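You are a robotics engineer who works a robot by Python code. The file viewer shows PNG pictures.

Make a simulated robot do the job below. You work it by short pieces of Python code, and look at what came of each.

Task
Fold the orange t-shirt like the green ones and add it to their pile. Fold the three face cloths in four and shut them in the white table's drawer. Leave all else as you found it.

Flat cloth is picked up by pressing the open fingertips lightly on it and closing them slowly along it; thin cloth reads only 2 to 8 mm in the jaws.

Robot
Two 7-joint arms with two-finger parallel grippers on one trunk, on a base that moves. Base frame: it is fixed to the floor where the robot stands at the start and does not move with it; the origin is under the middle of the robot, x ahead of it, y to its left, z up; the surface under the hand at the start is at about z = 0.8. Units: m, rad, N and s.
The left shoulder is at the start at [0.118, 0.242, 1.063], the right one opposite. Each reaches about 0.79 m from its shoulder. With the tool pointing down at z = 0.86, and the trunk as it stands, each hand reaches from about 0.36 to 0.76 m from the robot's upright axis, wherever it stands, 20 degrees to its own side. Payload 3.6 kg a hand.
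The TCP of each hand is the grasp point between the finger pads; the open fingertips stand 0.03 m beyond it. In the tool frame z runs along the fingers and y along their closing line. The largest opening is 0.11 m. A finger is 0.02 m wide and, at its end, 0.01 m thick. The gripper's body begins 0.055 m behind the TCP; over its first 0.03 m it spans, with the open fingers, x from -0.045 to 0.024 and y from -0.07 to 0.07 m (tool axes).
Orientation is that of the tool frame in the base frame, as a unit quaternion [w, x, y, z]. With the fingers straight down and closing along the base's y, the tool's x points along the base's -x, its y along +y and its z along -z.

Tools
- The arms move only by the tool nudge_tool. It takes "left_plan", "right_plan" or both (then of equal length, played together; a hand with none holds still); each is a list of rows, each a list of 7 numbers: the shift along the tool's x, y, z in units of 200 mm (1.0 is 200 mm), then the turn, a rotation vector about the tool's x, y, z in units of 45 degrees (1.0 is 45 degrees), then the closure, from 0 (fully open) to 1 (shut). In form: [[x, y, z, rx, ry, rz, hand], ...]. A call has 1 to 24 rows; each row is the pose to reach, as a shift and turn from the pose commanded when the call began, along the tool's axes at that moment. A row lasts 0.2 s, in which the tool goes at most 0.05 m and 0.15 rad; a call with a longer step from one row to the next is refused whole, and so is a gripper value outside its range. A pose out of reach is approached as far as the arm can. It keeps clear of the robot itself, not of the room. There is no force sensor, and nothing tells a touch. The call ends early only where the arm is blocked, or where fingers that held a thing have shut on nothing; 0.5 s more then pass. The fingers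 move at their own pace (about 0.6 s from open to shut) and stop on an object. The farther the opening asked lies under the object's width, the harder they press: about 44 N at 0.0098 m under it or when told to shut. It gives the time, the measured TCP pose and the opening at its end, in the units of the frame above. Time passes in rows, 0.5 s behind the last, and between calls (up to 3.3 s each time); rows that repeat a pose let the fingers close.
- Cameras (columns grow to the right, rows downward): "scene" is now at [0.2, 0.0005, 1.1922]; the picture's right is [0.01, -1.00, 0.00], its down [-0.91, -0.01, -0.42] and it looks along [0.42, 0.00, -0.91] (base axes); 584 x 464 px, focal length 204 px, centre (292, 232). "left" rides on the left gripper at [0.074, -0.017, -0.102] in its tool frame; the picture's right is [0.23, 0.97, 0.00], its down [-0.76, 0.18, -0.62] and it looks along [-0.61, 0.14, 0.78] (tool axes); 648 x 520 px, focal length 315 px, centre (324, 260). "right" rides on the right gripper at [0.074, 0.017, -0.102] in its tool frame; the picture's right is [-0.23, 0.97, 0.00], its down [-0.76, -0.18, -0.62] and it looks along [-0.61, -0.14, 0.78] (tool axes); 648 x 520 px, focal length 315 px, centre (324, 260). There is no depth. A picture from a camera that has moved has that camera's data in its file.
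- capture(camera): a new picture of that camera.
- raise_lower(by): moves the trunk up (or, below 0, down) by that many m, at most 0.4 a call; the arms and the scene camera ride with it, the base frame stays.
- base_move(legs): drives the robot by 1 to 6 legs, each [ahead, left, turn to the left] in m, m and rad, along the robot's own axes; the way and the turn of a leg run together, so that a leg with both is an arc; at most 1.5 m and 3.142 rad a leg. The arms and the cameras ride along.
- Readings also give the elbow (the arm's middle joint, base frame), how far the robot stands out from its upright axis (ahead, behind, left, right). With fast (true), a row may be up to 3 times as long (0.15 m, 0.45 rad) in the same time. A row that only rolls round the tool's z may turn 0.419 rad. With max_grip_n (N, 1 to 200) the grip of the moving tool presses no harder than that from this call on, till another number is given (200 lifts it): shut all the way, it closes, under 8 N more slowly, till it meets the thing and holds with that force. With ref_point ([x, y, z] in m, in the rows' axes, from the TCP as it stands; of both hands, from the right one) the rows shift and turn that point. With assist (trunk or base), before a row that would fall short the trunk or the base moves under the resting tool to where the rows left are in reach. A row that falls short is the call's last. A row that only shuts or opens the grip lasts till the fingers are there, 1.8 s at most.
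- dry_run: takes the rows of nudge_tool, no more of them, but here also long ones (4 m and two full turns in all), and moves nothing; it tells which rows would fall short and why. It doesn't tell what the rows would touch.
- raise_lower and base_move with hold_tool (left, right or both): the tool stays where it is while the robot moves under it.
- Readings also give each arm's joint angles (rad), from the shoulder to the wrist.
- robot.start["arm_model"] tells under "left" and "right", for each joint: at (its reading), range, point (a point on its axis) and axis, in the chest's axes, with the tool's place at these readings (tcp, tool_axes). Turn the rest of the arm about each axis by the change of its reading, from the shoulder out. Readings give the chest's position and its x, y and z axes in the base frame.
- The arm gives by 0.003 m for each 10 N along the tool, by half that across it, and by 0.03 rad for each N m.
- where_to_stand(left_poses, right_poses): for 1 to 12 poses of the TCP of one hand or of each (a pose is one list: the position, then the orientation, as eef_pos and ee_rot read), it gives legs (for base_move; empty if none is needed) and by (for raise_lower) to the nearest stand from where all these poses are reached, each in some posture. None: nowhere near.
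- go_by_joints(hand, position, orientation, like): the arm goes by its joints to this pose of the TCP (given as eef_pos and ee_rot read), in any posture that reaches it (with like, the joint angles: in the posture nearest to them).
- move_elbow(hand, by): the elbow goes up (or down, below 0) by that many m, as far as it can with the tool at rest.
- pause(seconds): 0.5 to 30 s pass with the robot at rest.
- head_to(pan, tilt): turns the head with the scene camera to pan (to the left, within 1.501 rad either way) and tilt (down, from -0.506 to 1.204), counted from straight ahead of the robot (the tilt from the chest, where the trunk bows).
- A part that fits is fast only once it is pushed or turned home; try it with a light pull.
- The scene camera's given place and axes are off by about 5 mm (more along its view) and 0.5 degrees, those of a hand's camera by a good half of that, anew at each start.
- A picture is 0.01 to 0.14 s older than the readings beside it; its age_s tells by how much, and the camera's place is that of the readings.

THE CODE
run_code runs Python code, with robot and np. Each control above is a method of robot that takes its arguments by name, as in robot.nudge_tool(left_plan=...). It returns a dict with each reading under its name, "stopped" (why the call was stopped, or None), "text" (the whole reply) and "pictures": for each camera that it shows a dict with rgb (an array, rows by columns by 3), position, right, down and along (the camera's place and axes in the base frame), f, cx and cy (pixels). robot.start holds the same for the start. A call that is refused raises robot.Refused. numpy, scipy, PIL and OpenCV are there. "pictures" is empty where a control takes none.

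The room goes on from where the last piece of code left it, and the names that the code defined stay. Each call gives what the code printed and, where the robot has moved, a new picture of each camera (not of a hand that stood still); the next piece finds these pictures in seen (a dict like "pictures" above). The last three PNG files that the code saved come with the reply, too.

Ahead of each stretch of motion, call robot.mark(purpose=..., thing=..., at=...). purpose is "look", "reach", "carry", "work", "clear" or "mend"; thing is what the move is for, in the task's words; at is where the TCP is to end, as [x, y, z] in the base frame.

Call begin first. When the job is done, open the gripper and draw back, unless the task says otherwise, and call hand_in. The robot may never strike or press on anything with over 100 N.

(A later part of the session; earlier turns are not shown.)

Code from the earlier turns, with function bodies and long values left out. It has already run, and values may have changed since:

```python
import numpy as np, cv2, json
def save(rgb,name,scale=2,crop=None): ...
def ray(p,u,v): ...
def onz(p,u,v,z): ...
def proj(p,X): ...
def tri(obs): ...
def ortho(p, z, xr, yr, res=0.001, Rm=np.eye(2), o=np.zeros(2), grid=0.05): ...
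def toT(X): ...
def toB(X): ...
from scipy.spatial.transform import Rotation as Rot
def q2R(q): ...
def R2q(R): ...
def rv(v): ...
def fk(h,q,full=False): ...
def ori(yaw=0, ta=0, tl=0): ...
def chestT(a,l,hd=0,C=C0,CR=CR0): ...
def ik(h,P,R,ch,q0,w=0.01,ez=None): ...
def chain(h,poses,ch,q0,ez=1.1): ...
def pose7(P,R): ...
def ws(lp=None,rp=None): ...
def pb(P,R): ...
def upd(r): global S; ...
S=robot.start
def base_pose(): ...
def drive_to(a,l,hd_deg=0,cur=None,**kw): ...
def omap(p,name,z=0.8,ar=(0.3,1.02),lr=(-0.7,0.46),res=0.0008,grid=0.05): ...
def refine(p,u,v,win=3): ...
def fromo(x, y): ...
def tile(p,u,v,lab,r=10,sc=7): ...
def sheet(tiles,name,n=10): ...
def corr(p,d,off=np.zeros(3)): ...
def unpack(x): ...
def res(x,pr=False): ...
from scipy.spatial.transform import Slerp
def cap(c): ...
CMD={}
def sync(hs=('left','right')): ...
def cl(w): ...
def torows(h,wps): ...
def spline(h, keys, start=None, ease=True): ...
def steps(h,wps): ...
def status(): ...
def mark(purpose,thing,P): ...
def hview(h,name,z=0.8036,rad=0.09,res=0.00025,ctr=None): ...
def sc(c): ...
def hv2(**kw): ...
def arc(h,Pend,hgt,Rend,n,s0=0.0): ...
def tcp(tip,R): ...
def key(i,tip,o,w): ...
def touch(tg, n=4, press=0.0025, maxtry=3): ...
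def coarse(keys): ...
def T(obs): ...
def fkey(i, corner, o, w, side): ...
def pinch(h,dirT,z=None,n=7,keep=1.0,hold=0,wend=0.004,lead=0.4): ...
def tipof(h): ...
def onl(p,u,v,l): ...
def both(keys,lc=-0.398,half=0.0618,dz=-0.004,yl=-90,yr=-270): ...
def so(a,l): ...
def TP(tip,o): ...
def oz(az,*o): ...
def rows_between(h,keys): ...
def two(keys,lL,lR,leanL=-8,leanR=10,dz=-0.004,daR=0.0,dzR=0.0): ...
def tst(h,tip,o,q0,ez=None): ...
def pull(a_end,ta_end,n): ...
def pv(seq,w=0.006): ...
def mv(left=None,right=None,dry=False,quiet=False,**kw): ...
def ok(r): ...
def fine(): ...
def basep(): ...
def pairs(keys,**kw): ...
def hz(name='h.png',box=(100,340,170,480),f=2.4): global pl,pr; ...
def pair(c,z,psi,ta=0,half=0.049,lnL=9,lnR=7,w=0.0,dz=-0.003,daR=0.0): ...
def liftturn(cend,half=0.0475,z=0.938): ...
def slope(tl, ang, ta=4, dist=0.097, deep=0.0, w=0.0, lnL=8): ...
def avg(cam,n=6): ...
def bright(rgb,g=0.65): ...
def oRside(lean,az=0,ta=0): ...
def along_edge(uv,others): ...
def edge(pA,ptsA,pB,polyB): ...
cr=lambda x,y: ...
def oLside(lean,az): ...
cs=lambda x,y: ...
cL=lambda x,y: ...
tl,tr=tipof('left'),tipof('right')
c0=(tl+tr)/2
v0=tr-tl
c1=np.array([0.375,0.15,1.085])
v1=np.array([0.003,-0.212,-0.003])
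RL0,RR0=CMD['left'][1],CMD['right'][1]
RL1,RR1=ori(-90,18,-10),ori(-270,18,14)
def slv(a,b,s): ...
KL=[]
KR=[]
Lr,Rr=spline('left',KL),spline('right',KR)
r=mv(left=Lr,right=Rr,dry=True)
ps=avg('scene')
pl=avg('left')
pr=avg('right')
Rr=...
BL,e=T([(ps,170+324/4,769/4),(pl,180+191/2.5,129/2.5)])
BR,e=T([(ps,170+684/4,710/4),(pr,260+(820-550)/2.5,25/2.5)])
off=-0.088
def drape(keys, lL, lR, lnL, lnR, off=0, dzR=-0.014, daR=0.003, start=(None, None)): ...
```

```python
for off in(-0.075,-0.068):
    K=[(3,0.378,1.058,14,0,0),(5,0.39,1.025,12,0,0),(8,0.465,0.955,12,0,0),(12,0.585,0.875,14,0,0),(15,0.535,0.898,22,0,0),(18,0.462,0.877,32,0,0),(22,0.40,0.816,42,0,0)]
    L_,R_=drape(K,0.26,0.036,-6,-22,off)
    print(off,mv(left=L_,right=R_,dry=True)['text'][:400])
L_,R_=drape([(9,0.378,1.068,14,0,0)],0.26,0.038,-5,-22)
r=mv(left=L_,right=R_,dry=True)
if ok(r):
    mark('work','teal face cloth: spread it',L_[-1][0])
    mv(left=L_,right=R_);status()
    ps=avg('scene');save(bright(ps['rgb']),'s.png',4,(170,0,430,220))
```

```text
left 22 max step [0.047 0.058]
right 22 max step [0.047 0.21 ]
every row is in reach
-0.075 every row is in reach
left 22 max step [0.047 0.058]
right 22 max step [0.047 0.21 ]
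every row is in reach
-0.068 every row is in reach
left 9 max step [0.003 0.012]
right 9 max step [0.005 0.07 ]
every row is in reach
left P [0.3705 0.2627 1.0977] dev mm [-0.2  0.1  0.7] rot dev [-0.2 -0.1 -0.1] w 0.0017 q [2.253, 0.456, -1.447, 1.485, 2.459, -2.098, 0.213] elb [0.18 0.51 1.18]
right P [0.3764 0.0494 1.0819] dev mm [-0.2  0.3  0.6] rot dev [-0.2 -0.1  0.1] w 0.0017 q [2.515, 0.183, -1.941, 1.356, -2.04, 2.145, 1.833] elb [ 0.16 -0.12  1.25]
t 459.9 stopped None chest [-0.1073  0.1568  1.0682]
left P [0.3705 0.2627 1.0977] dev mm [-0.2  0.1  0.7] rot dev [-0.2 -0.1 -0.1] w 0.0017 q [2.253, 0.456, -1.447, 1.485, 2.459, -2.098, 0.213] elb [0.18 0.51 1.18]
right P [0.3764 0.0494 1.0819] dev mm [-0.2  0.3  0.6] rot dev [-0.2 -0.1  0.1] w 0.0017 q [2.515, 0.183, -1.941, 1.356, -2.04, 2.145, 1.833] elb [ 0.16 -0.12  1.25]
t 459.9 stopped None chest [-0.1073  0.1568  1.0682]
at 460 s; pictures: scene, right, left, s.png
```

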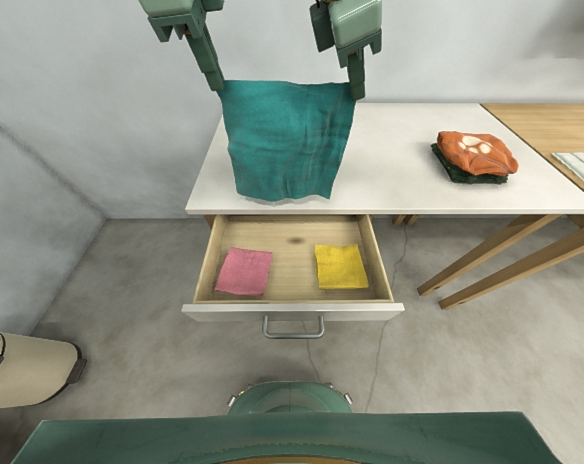

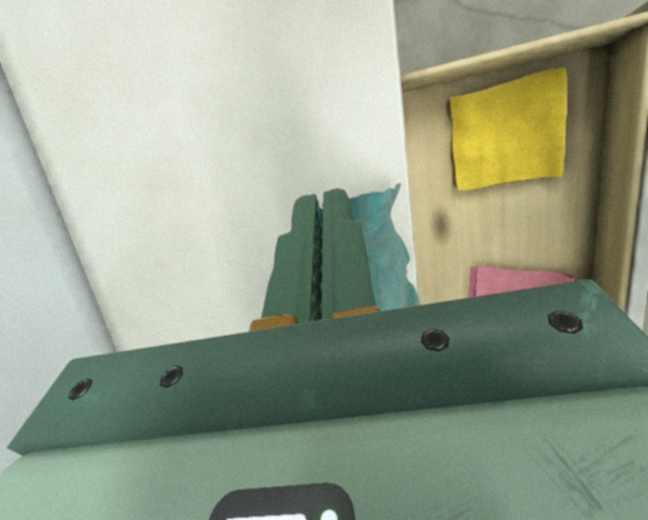

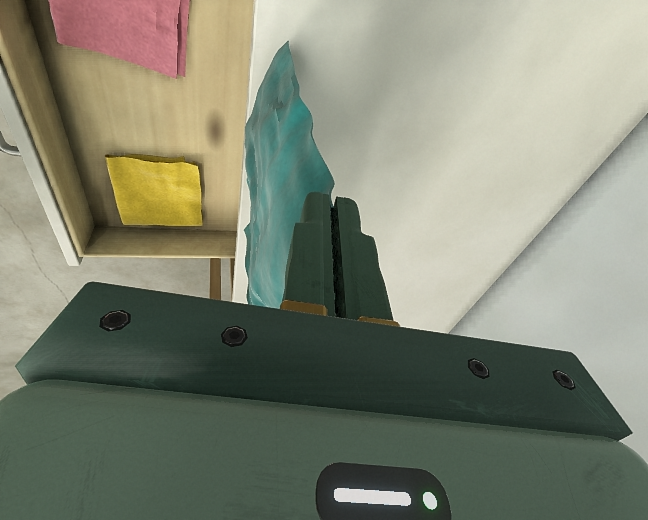

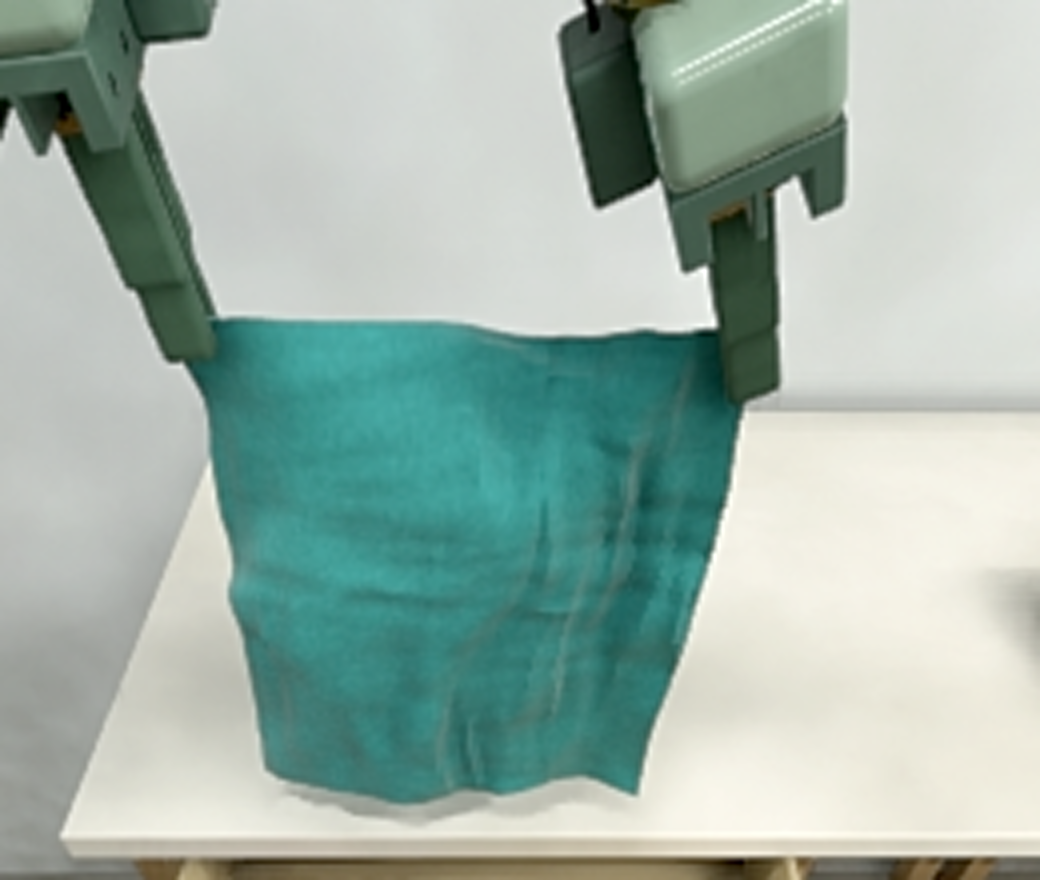

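```python
mark('carry','teal face cloth',CMD['left'][0])
c_old=dict(CMD)
drive_to(-0.128,0.16,0,hold_tool='both')
sync();status()
print(tipof('left'),tipof('right'))
K=[(4,0.386,1.048,13,0,0),(7,0.398,1.02,12,0,0),(11,0.47,0.955,12,0,0),(16,0.59,0.875,14,0,0)]
L_,R_=drape(K,0.26,0.037,-5,-22)
print(mv(left=L_,right=R_,dry=True)['text'][:400])
ps=avg('scene');pl=avg('left');pr=avg('right');save(bright(ps['rgb']),'s.png',3.5,(150,0,450,260))
```

```text
stopped None pos [-0.1327  0.1551  0.    ] hd -0.0008687538433600545
left P [0.3708 0.2629 1.097 ] dev mm [0. 0. 0.] rot dev [0. 0. 0.] w 0.0017 q [2.342, 0.564, -1.47, 1.799, 2.545, -2.046, 0.4] elb [0.23 0.54 1.2 ]
right P [0.3764 0.0489 1.0813] dev mm [0. 0. 0.] rot dev [0. 0. 0.] w 0.0017 q [2.581, 0.293, -1.854, 1.686, -2.011, 2.201, 2.03] elb [ 0.22 -0.15  1.26]
t 462.3 stopped None chest [-0.0318  0.1566  1.0682]
[0.378  0.2603 1.068 ] [0.3834 0.0377 1.0543]
left 16 max step [0.035 0.007]
right 16 max step [0.035 0.007]
every row is in reach
every row is in reach
at 463 s; pictures: scene, s.png
```

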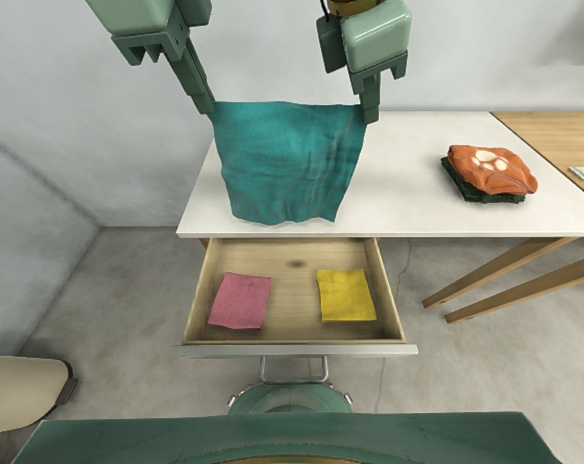

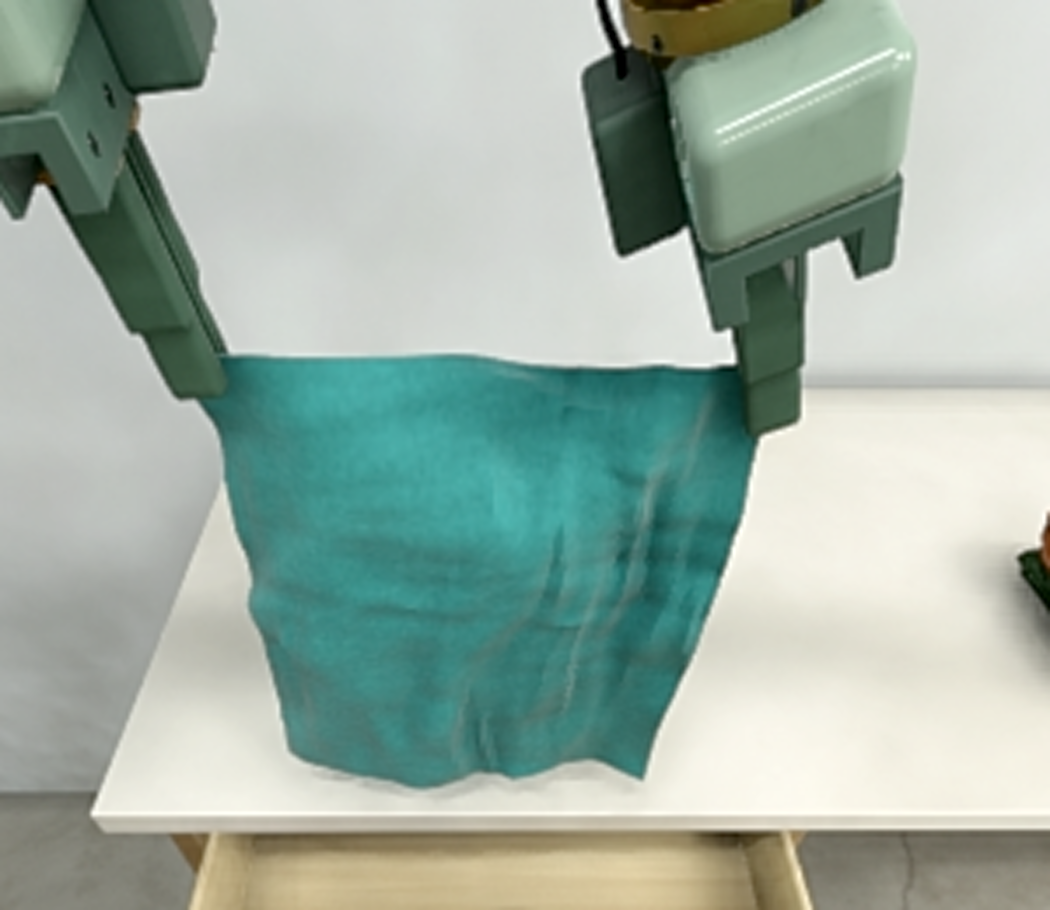

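```python
K=[(4,0.384,1.046,13,0,0),(7,0.402,1.02,12,0,0),(11,0.472,0.957,12,0,0),(16,0.59,0.877,14,0,0)]
L_,R_=drape(K,0.26,0.037,-5,-22)
mark('work','teal face cloth: first fold',L_[-1][0])
mv(left=L_,right=R_);status()
ps=avg('scene');pl=avg('left');pr=avg('right');save(bright(ps['rgb']),'s.png',4,(170,60,430,260))
omap(ps,'o.png',0.803,(0.34,0.66),(-0.05,0.35),0.0005,0.05)
```

```text
left P [0.5824 0.2629 0.9068] dev mm [-0.3  0.3  0.8] rot dev [-0.3  0.1  0.2] w 0.0017 q [1.819, 0.225, -1.388, 0.925, 1.892, -1.744, -0.34] elb [0.3  0.44 1.06]
right P [0.5881 0.0484 0.8907] dev mm [-0.4  0.3  0.4] rot dev [ 0.2 -0.  -0. ] w 0.0017 q [1.967, -0.106, -2.007, 0.564, -2.129, 1.775, 1.688] elb [ 0.29 -0.03  1.09]
t 467.1 stopped None chest [-0.0325  0.1568  1.0681]
left P [0.5824 0.2629 0.9068] dev mm [-0.3  0.3  0.8] rot dev [-0.3  0.1  0.2] w 0.0017 q [1.819, 0.225, -1.388, 0.925, 1.892, -1.744, -0.34] elb [0.3  0.44 1.06]
right P [0.5881 0.0484 0.8907] dev mm [-0.4  0.3  0.4] rot dev [ 0.2 -0.  -0. ] w 0.0017 q [1.967, -0.106, -2.007, 0.564, -2.129, 1.775, 1.688] elb [ 0.29 -0.03  1.09]
t 467.1 stopped None chest [-0.0325  0.1568  1.0681]
at 467 s; pictures: scene, right, left, s.png, o.png
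```

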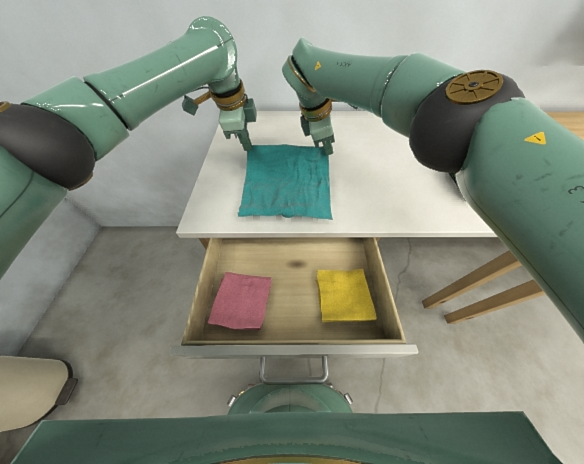

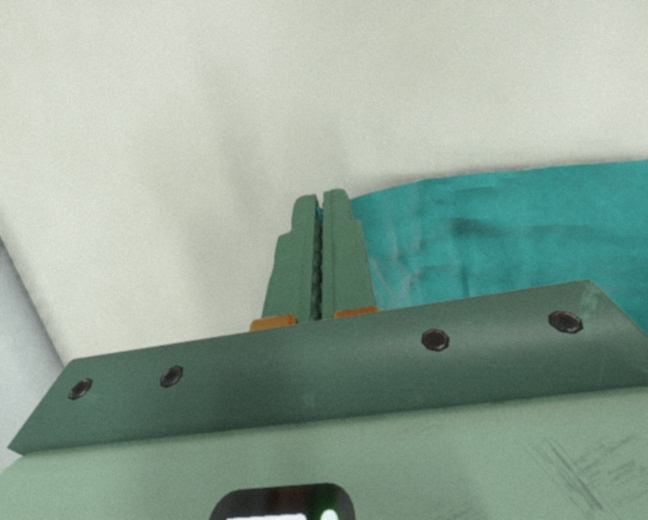

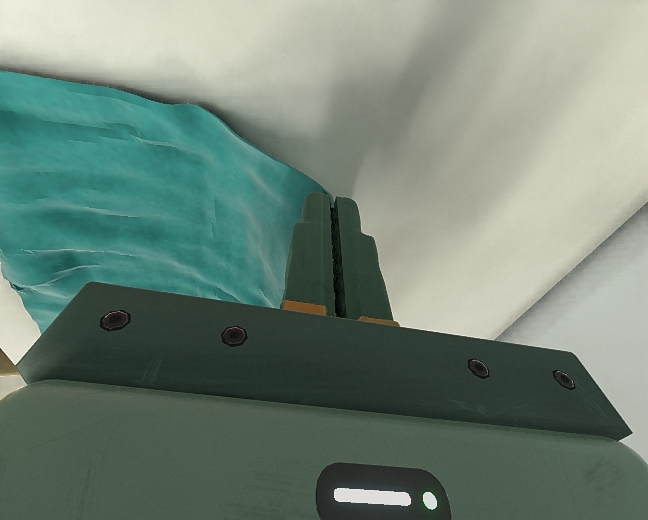

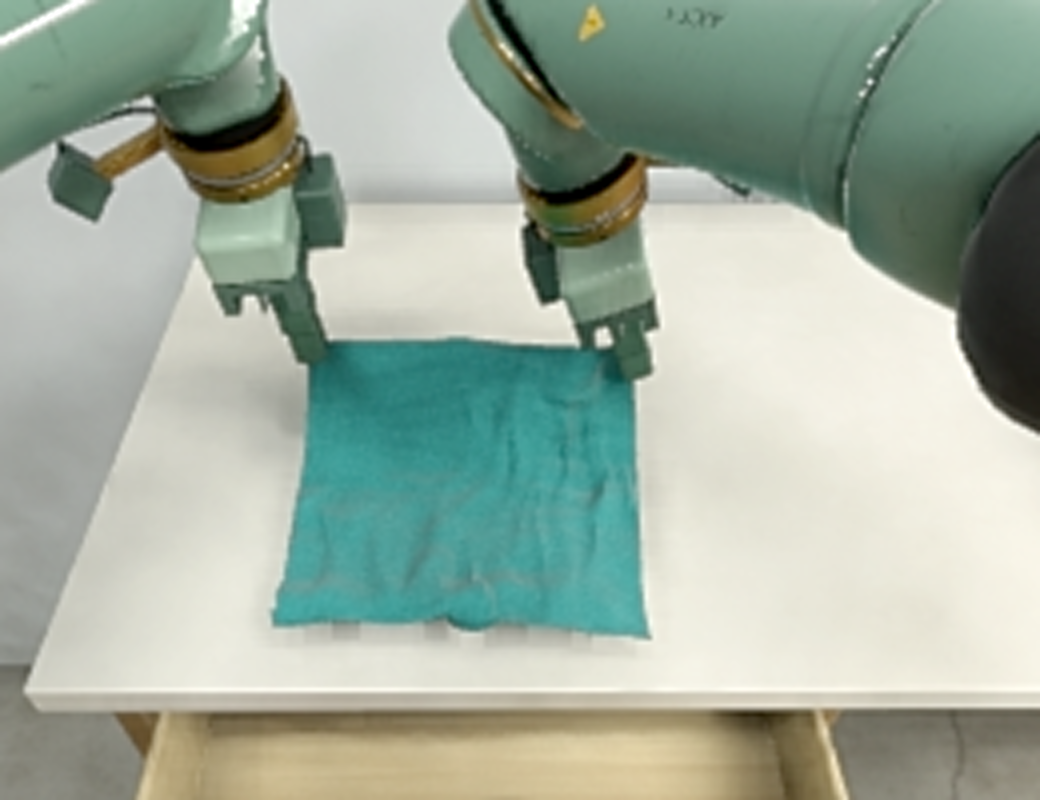

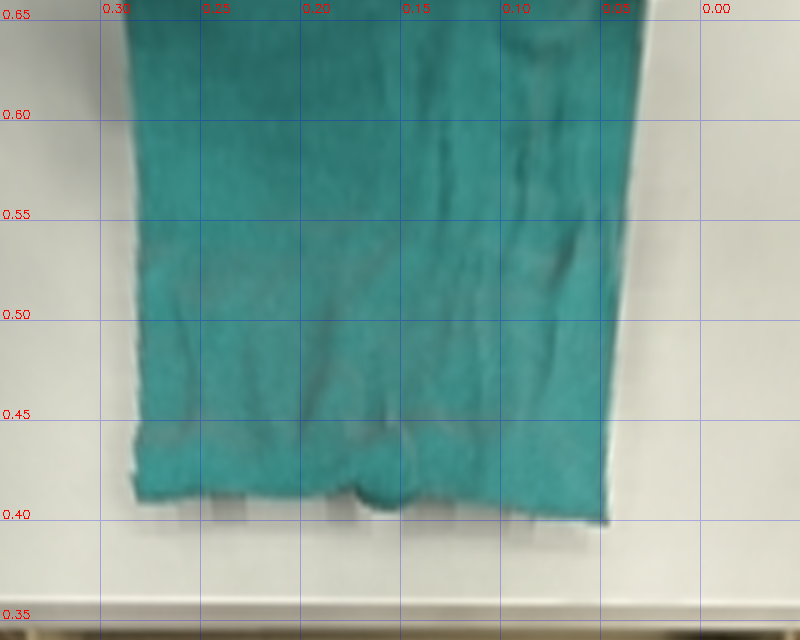

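```python
ps=avg('scene',12)
save(bright(ps['rgb']),'s.png',10,(228,180,342,232))
save(bright(pl['rgb']),'l.png',5,(0,200,160,380))
print(S['text'][:200])
```

```text
time: 467.1
left_eef_pos: [0.6355, 0.0667, 0.9068]
left_ee_rot: [0.125, 0.802, 0.582, 0.034]
left_grip_width: 0.0017
left_joint angles: [1.819, 0.225, -1.388, 0.925, 1.892, -1.744, -0.34]
left_elbow:
at 467 s; pictures: s.png, l.png
```

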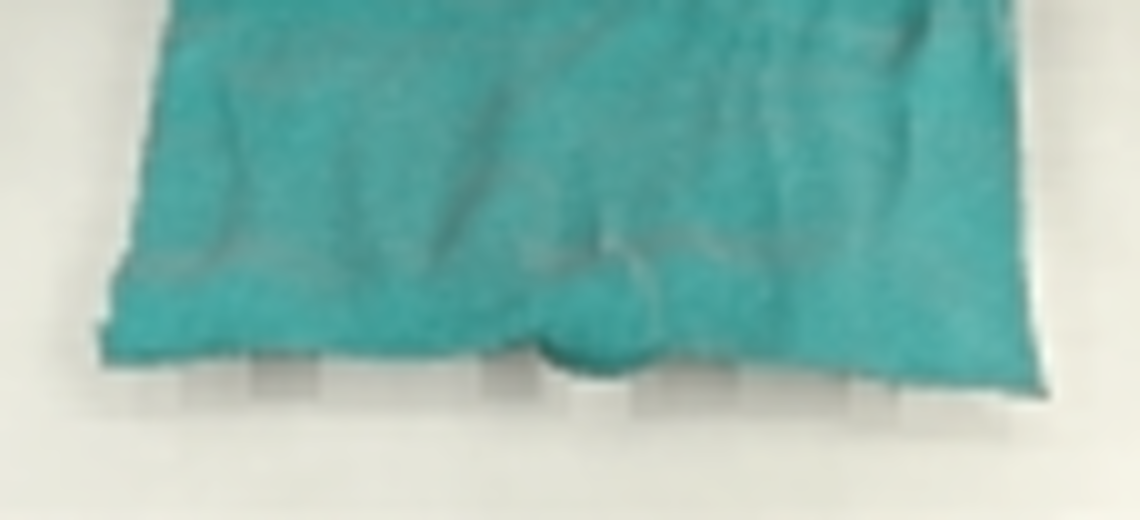

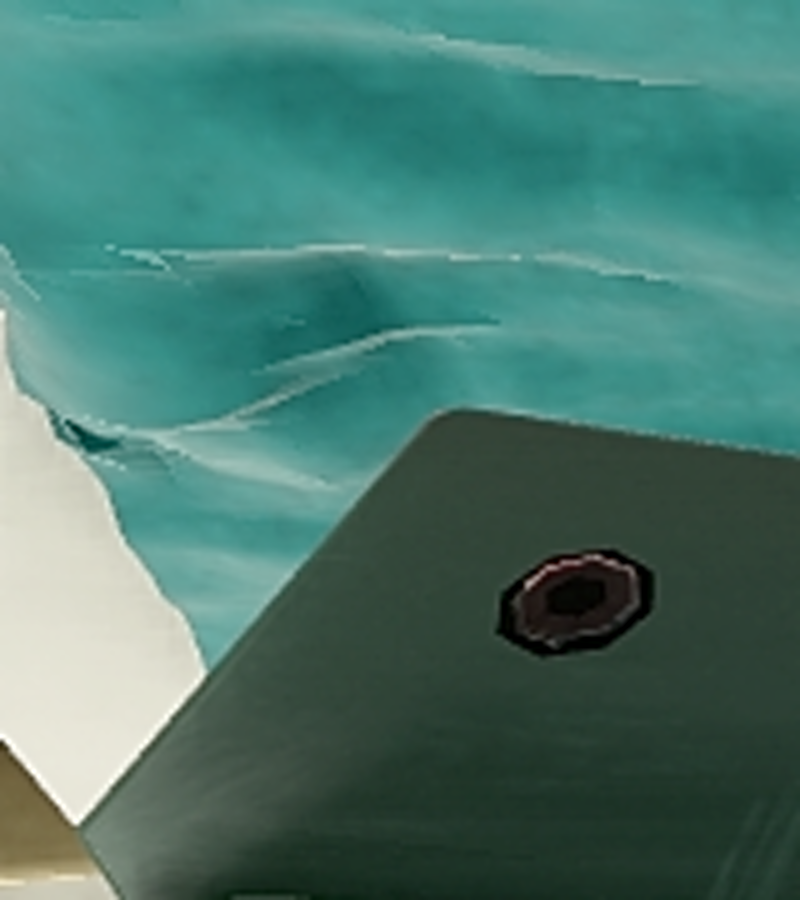

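```python
K=[(4,0.525,0.945,13,0,0),(8,0.44,1.025,12,0,0),(11,0.372,1.06,13,0,0),(14,0.328,1.052,14,0,0),(17,0.326,1.012,14,0,0)]
L_,R_=drape(K,0.26,0.037,-5,-22)
K2=[(4,0.39,1.002,13,0,0),(8,0.475,0.958,12,0,0),(12,0.55,0.905,13,0,0),(15,0.59,0.877,14,0,0)]
r=mv(left=L_,right=R_,dry=True);print(r['text'][:500])
if ok(r):
    mark('mend','teal face cloth: tucked hem',L_[-1][0])
    mv(left=L_,right=R_);status()
    ps=avg('scene');save(bright(ps['rgb']),'s.png',3.5,(150,60,450,320))
```

```text
left 17 max step [0.03  0.006]
right 17 max step [0.03  0.006]
every row is in reach
every row is in reach
left P [0.318  0.2622 1.0423] dev mm [-0.8 -0.4  1.3] rot dev [-0.  -0.2  0.1] w 0.0017 q [2.283, 0.639, -1.477, 2.103, 2.438, -1.929, 0.55] elb [0.23 0.56 1.18]
right P [0.3239 0.048  1.0259] dev mm [-0.7 -0.1  0.6] rot dev [-0.   0.1  0.1] w 0.0017 q [2.485, 0.347, -1.787, 1.97, -2.032, 2.168, 2.314] elb [ 0.23 -0.16  1.24]
t 471.0 stopped None chest [-0.0326  0.1569  1.0681]
left P [0.318  0.2622 1.0423] dev mm [-0.8 -0.4  1.3] rot dev [-0.  -0.2  0.1] w 0.0017 q [2.283, 0.639, -1.477, 2.103, 2.438, -1.929, 0.55] elb [0.23 0.56 1.18]
right P [0.3239 0.048  1.0259] dev mm [-0.7 -0.1  0.6] rot dev [-0.   0.1  0.1] w 0.0017 q [2.485, 0.347, -1.787, 1.97, -2.032, 2.168, 2.314] elb [ 0.23 -0.16  1.24]
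t 471.0 stopped None chest [-0.0326  0.1569  1.0681]
at 471 s; pictures: scene, right, left, s.png
```

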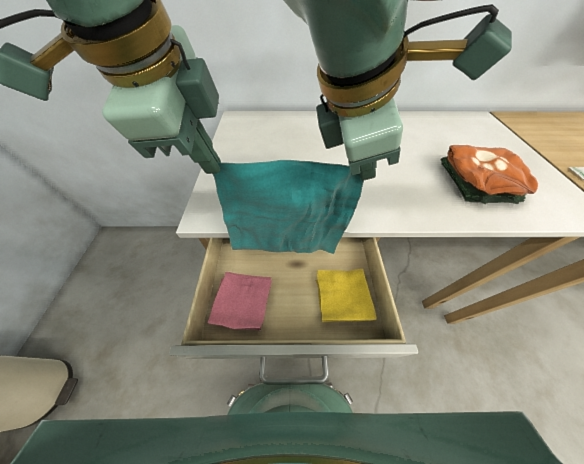

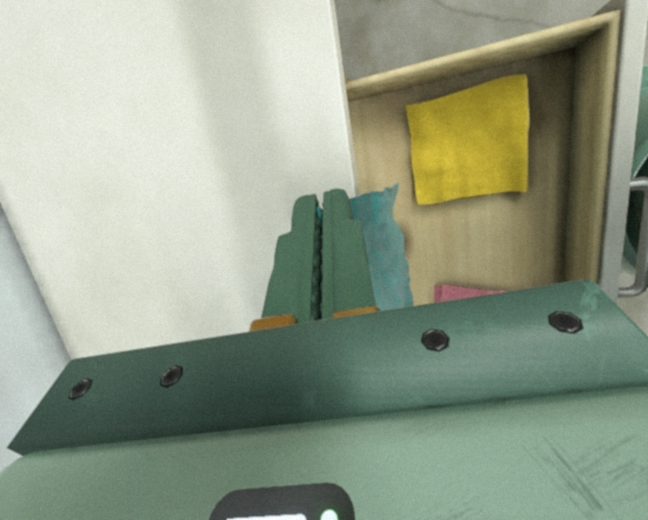

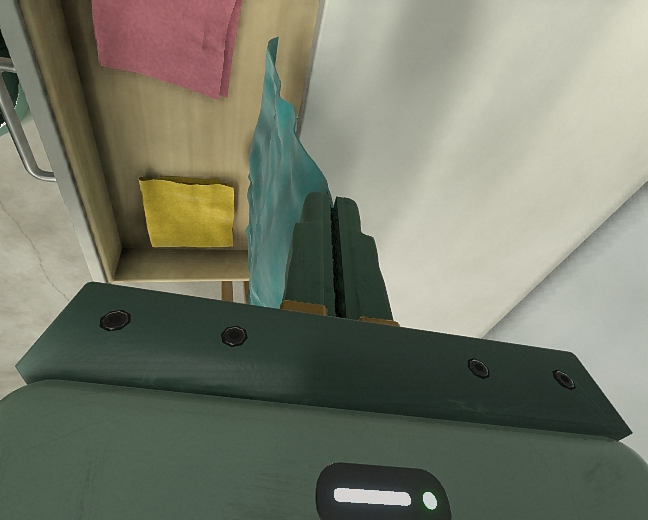

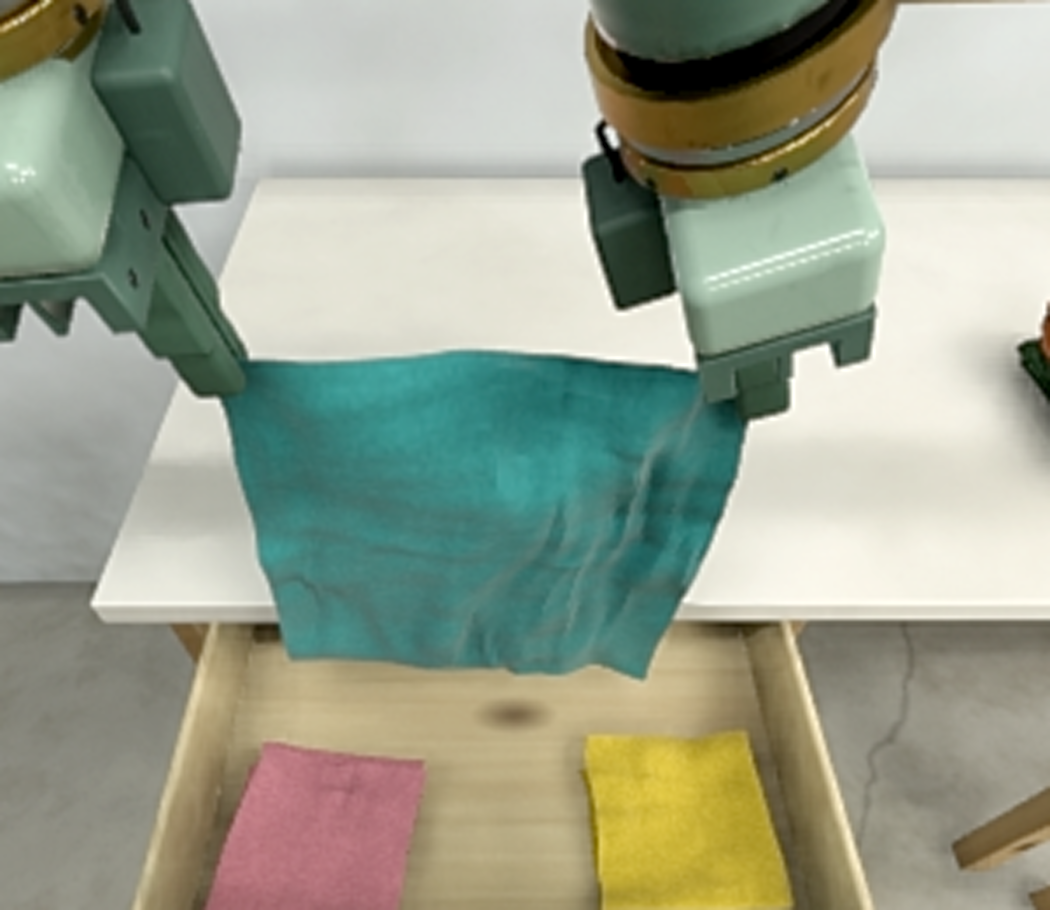

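```python
K2=[(4,0.39,1.002,13,0,0),(8,0.475,0.958,12,0,0),(12,0.55,0.905,13,0,0),(15,0.59,0.877,14,0,0)]
L_,R_=drape(K2,0.26,0.037,-5,-22,dzR=-0.009,daR=0.004)
r=mv(left=L_,right=R_,dry=True);print(r['text'][:500])
if ok(r):
    mark('work','teal face cloth: first fold',L_[-1][0])
    mv(left=L_,right=R_);status()
    ps=avg('scene',10);pl=avg('left');pr=avg('right');save(bright(ps['rgb']),'s.png',8,(225,130,350,240))
    omap(ps,'o.png',0.803,(0.34,0.66),(-0.05,0.35),0.0005,0.05)
```

```text
left 15 max step [0.026 0.006]
right 15 max step [0.026 0.006]
every row is in reach
every row is in reach
left P [0.5821 0.2626 0.9072] dev mm [-0.7 -0.   1.2] rot dev [-0.2  0.   0.4] w 0.0017 q [1.822, 0.223, -1.391, 0.925, 1.894, -1.742, -0.335] elb [0.3  0.44 1.06]
right P [0.5893 0.049  0.8959] dev mm [-0.3  0.9  0.8] rot dev [-0.   0.1 -0.1] w 0.0017 q [1.972, -0.122, -2.018, 0.529, -2.121, 1.785, 1.662] elb [ 0.29 -0.02  1.09]
t 475.4 stopped None chest [-0.0326  0.1569  1.0681]
left P [0.5821 0.2626 0.9072] dev mm [-0.7 -0.   1.2] rot dev [-0.2  0.   0.4] w 0.0017 q [1.822, 0.223, -1.391, 0.925, 1.894, -1.742, -0.335] elb [0.3  0.44 1.06]
right P [0.5893 0.049  0.8959] dev mm [-0.3  0.9  0.8] rot dev [-0.   0.1 -0.1] w 0.0017 q [1.972, -0.122, -2.018, 0.529, -2.121, 1.785, 1.662] elb [ 0.29 -0.02  1.09]
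t 475.4 stopped None chest [-0.0326  0.1569  1.0681]
at 475 s; pictures: scene, right, left, s.png, o.png
```

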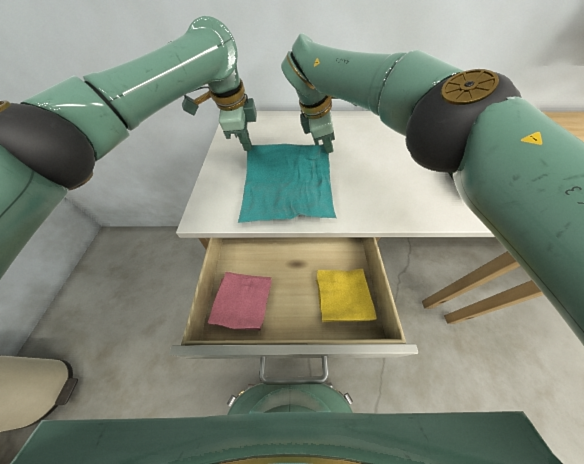

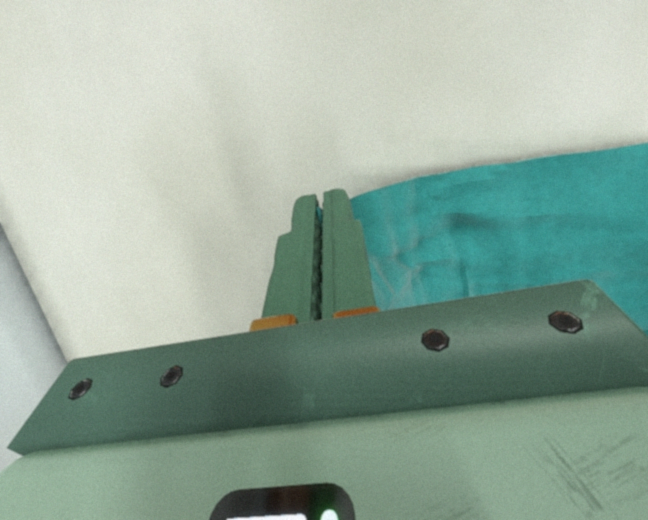

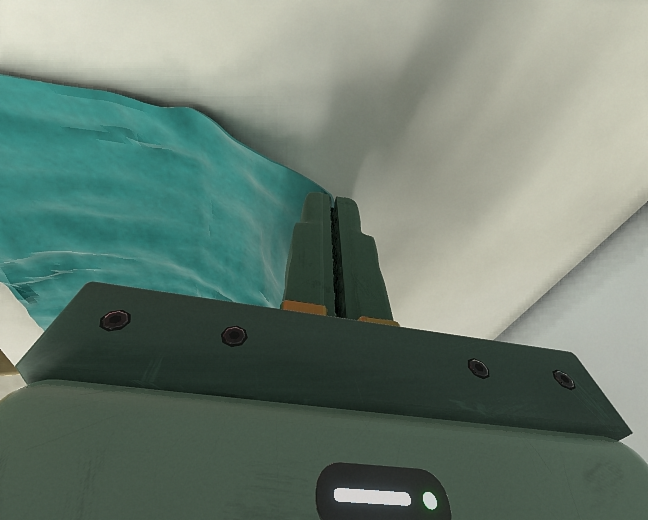

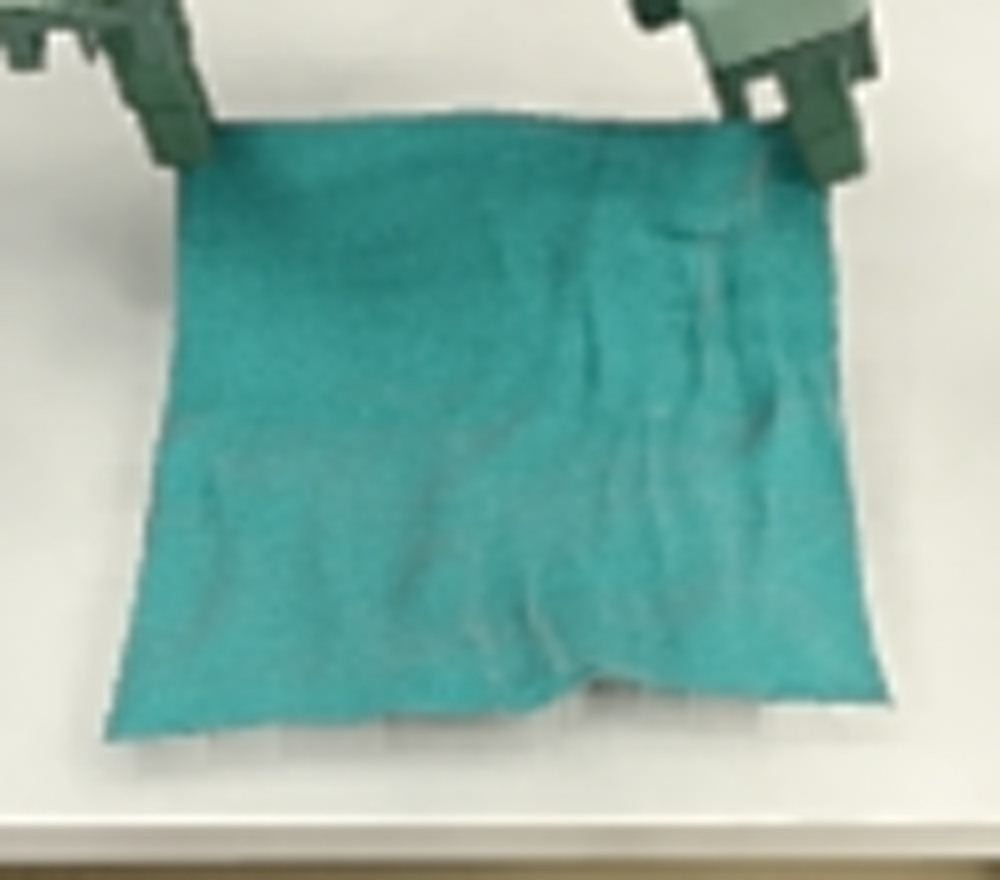

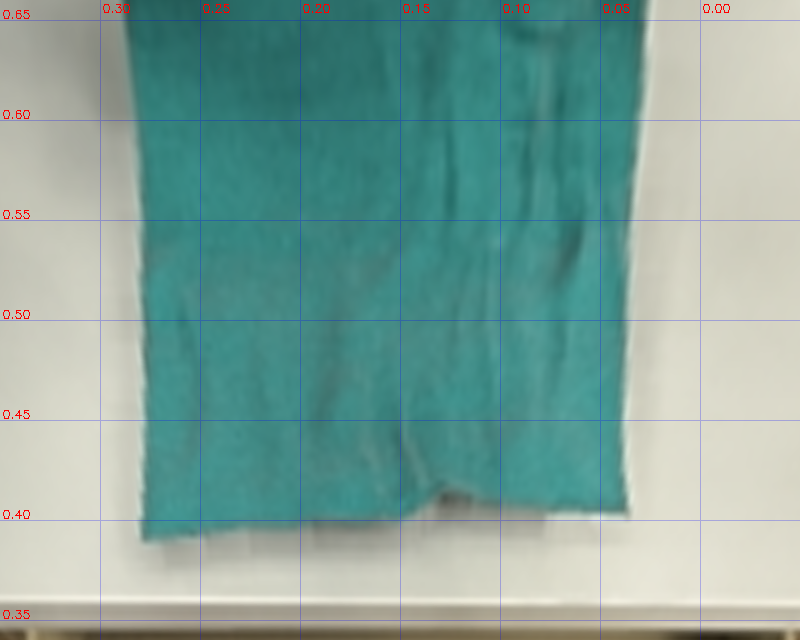

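```python
def clear(P,R):
    pts=[(x,y,z) for x in np.linspace(-0.045,0.024,4) for y in np.linspace(-0.07,0.07,15) for z in(-0.055,-0.07,-0.085)]
    W=np.array([P+R@np.array(p) for p in pts]);on=W[W[:,0]>0.352]
    return round(W[:,2].min(),3),(round(on[:,2].min(),3) if len(on) else None)
def fb(taE,azE=0):
    KL=[key(4,(0.535,0.262,0.898),(-90,14+(taE-14)*0.3,-5),0),key(9,(0.458,0.266,0.877),(-90,14+(taE-14)*0.7,-5),0),key(13,(0.408,0.268,0.838),(-90,taE-2,-5),0),key(16,(0.394,0.268,0.815),(-90,taE,-5),0)]
    KR=[key(4,(0.548,0.038,0.89),oz(azE*0.3,-270,14+(taE-14)*0.3,-22),0),key(9,(0.48,0.04,0.87),oz(azE*0.7,-270,14+(taE-14)*0.7,-22),0),key(13,(0.435,0.041,0.834),oz(azE,-270,taE-2,-22),0),key(16,(0.422,0.041,0.814),oz(azE,-270,taE,-22),0)]
    return spline('left',KL),spline('right',KR)
for taE in(42,38):
  for azE in(0,6):
    L_,R_=fb(taE,azE)
    print(taE,azE,clear(*L_[-1][:2]),clear(*R_[-1][:2]))
    tl=L_[-1][0]+0.03*L_[-1][1][:,2];tr=R_[-1][0]+0.03*R_[-1][1][:,2]
    L2=spline('left',[key(2,tl+[-0.004,0,0.003],L_[-1][1],0.012),key(4,tl+[-0.022,0,0.009],L_[-1][1],0.016),key(7,tl+[-0.035,0,0.04],L_[-1][1],0.02)],start=L_[-1])
    R2=spline('right',[key(2,tr+[-0.004,0,0.003],R_[-1][1],0.012),key(4,tr+[-0.028,0,0.011],R_[-1][1],0.016),key(7,tr+[-0.045,0,0.04],R_[-1][1],0.02)],start=R_[-1])
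    print(mv(left=L_+L2,right=R_+R2,dry=True)['text'][:500])
print(np.round(R_[-1][1],2))
```

```text
42 0 (np.float64(0.829), np.float64(0.889)) (np.float64(0.81), np.float64(0.843))
left 23 max step [0.019 0.039]
right 23 max step [0.017 0.039]
every row is in reach
every row is in reach
42 6 (np.float64(0.829), np.float64(0.889)) (np.float64(0.81), np.float64(0.85))
left 23 max step [0.019 0.039]
right 23 max step [0.017 0.041]
every row is in reach
every row is in reach
38 0 (np.float64(0.837), np.float64(0.892)) (np.float64(0.818), np.float64(0.842))
left 23 max step [0.018 0.033]
right 23 max step [0.017 0.033]
every row is in reach
every row is in reach
38 6 (np.float64(0.837), np.float64(0.892)) (np.float64(0.818), np.float64(0.848))
left 23 max step [0.018 0.033]
right 23 max step [0.017 0.036]
every row is in reach
every row is in reach
[[-0.02 -0.77  0.63]
 [-0.94 -0.2  -0.28]
 [ 0.35 -0.6  -0.72]]
at 475 s; pictures: scene
```

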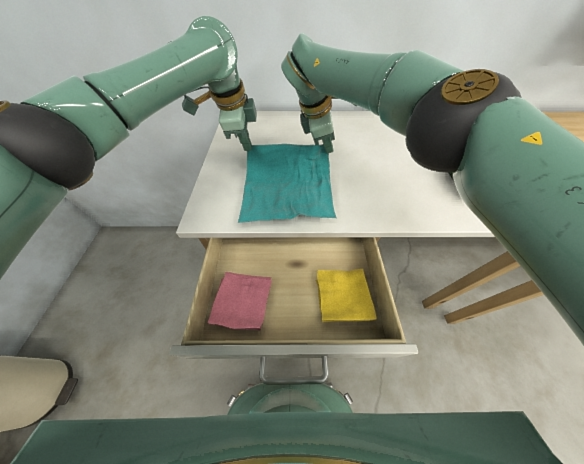

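```python
for azE in(-9,0):
    L_,R_=fb(42,azE)
    tl=L_[-1][0]+0.03*L_[-1][1][:,2];tr=R_[-1][0]+0.03*R_[-1][1][:,2]
    L2=spline('left',[key(2,tl+[-0.004,0,0.003],L_[-1][1],0.012),key(4,tl+[-0.022,0,0.009],L_[-1][1],0.016),key(7,tl+[-0.035,0,0.04],L_[-1][1],0.02)],start=L_[-1])
    R2=spline('right',[key(2,tr+[-0.004,0,0.003],R_[-1][1],0.012),key(4,tr+[-0.028,0,0.011],R_[-1][1],0.016),key(7,tr+[-0.045,0,0.04],R_[-1][1],0.02)],start=R_[-1])
    r=mv(left=L_+L2,right=R_+R2,dry=True);print(azE,clear(*R_[-1][:2]),r['text'][:300])
    if ok(r): break
mark('work','teal face cloth: first fold',L_[-1][0])
mv(left=L_,right=R_);status()
ps=avg('scene',8);pl=avg('left');pr=avg('right');save(bright(ps['rgb']),'s.png',7,(215,140,360,250))
omap(ps,'o.png',0.806,(0.34,0.6),(-0.05,0.35),0.0005,0.05)
```

```text
left 23 max step [0.019 0.039]
right 23 max step [0.017 0.039]
every row is in reach
-9 (np.float64(0.81), np.float64(0.83)) every row is in reach
left P [0.3734 0.2701 0.8387] dev mm [-0.6 -0.3  1.5] rot dev [-0.2  0.1 -0.1] w 0.0017 q [1.616, 0.688, -1.653, 2.314, 1.112, -1.815, 0.684] elb [0.24 0.57 1.  ]
right P [0.404  0.055  0.8345] dev mm [-0.3  0.8  0.2] rot dev [ 0.3  0.1 -0.1] w 0.0017 q [2.105, 0.131, -2.164, 1.927, -2.7, 1.957, 2.96] elb [ 0.29 -0.1   1.13]
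t 479.2 stopped None chest [-0.0326  0.1569  1.0681]
left P [0.3734 0.2701 0.8387] dev mm [-0.6 -0.3  1.5] rot dev [-0.2  0.1 -0.1] w 0.0017 q [1.616, 0.688, -1.653, 2.314, 1.112, -1.815, 0.684] elb [0.24 0.57 1.  ]
right P [0.404  0.055  0.8345] dev mm [-0.3  0.8  0.2] rot dev [ 0.3  0.1 -0.1] w 0.0017 q [2.105, 0.131, -2.164, 1.927, -2.7, 1.957, 2.96] elb [ 0.29 -0.1   1.13]
t 479.2 stopped None chest [-0.0326  0.1569  1.0681]
at 479 s; pictures: scene, right, left, s.png, o.png
```

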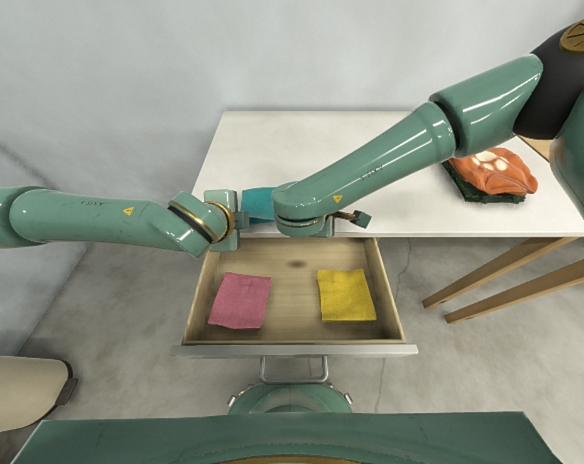

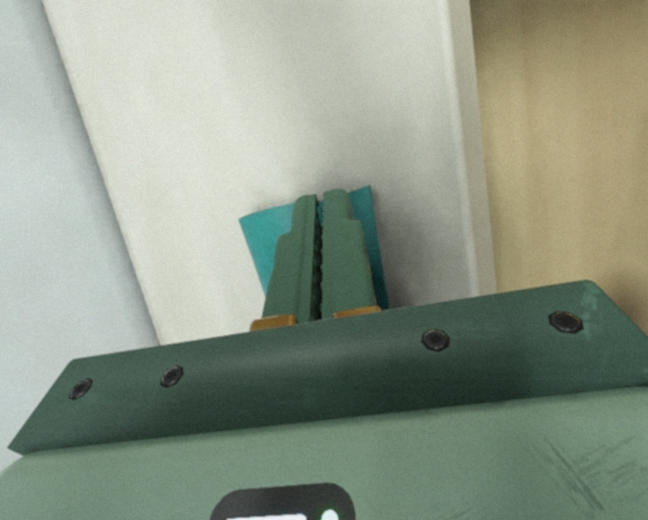

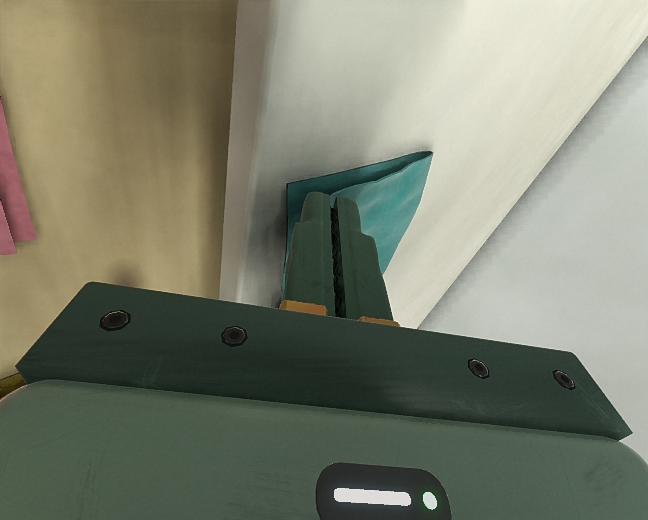

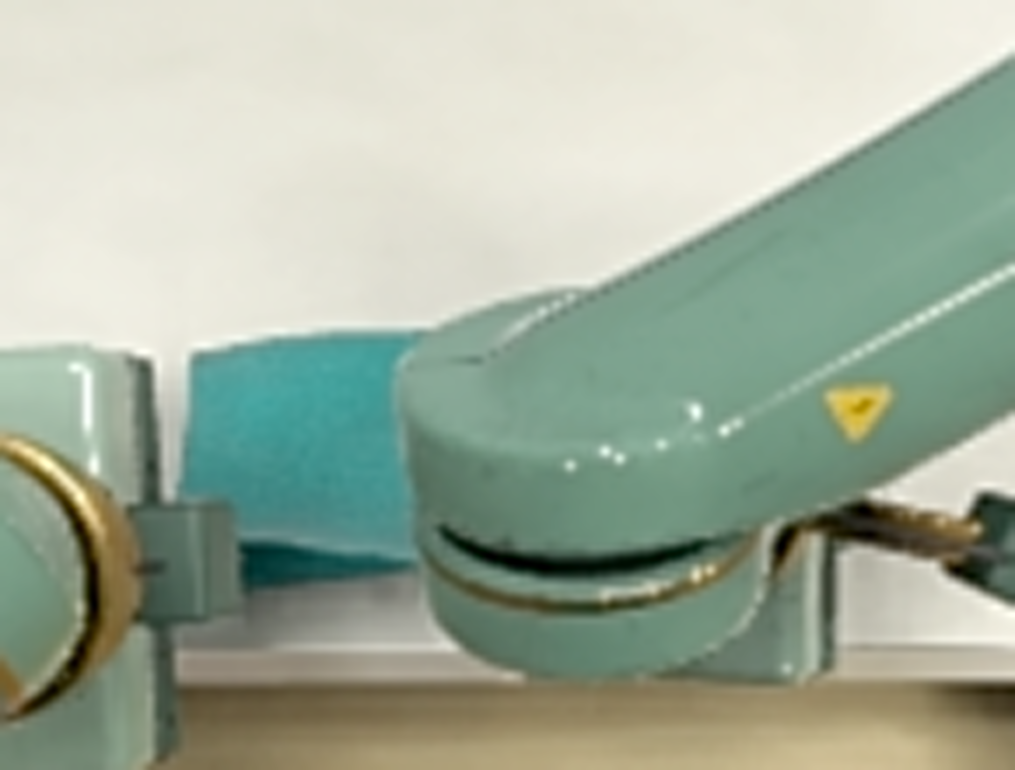

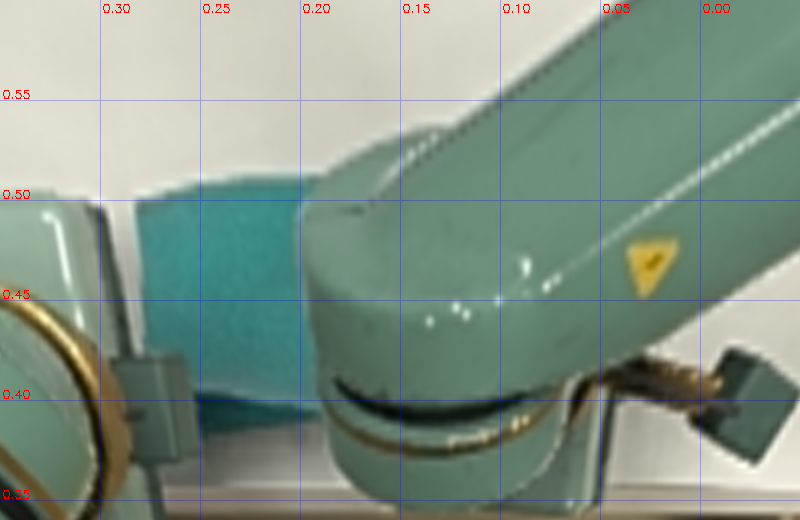

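```python
print('L bottom',toT(onz(pl,287,183,0.803)),'fold',toT(onz(pl,433,152,0.805)),'held',tipof('left')+CMD['left'][1]@np.array([0.009,0,-0.007]),'tip',tipof('left'))
print('R bottom',toT(onz(pr,371,186,0.800)),'fold',toT(onz(pr,239,217,0.802)),'held',tipof('right')+CMD['right'][1]@np.array([0.0095,0,-0.016]),'tip',tipof('right'))
hz('h.png',(120,330,200,460),2.6)
```

```text
L bottom [0.3795 0.2786 0.803 ] fold [0.4986 0.2812 0.805 ] held [0.3896 0.2775 0.8195] tip [0.394 0.268 0.815]
R bottom [0.4056 0.0355 0.8   ] fold [0.5277 0.0391 0.802 ] held [0.4099 0.0395 0.8281] tip [0.422 0.041 0.814]
at 479 s; pictures: h.png
```

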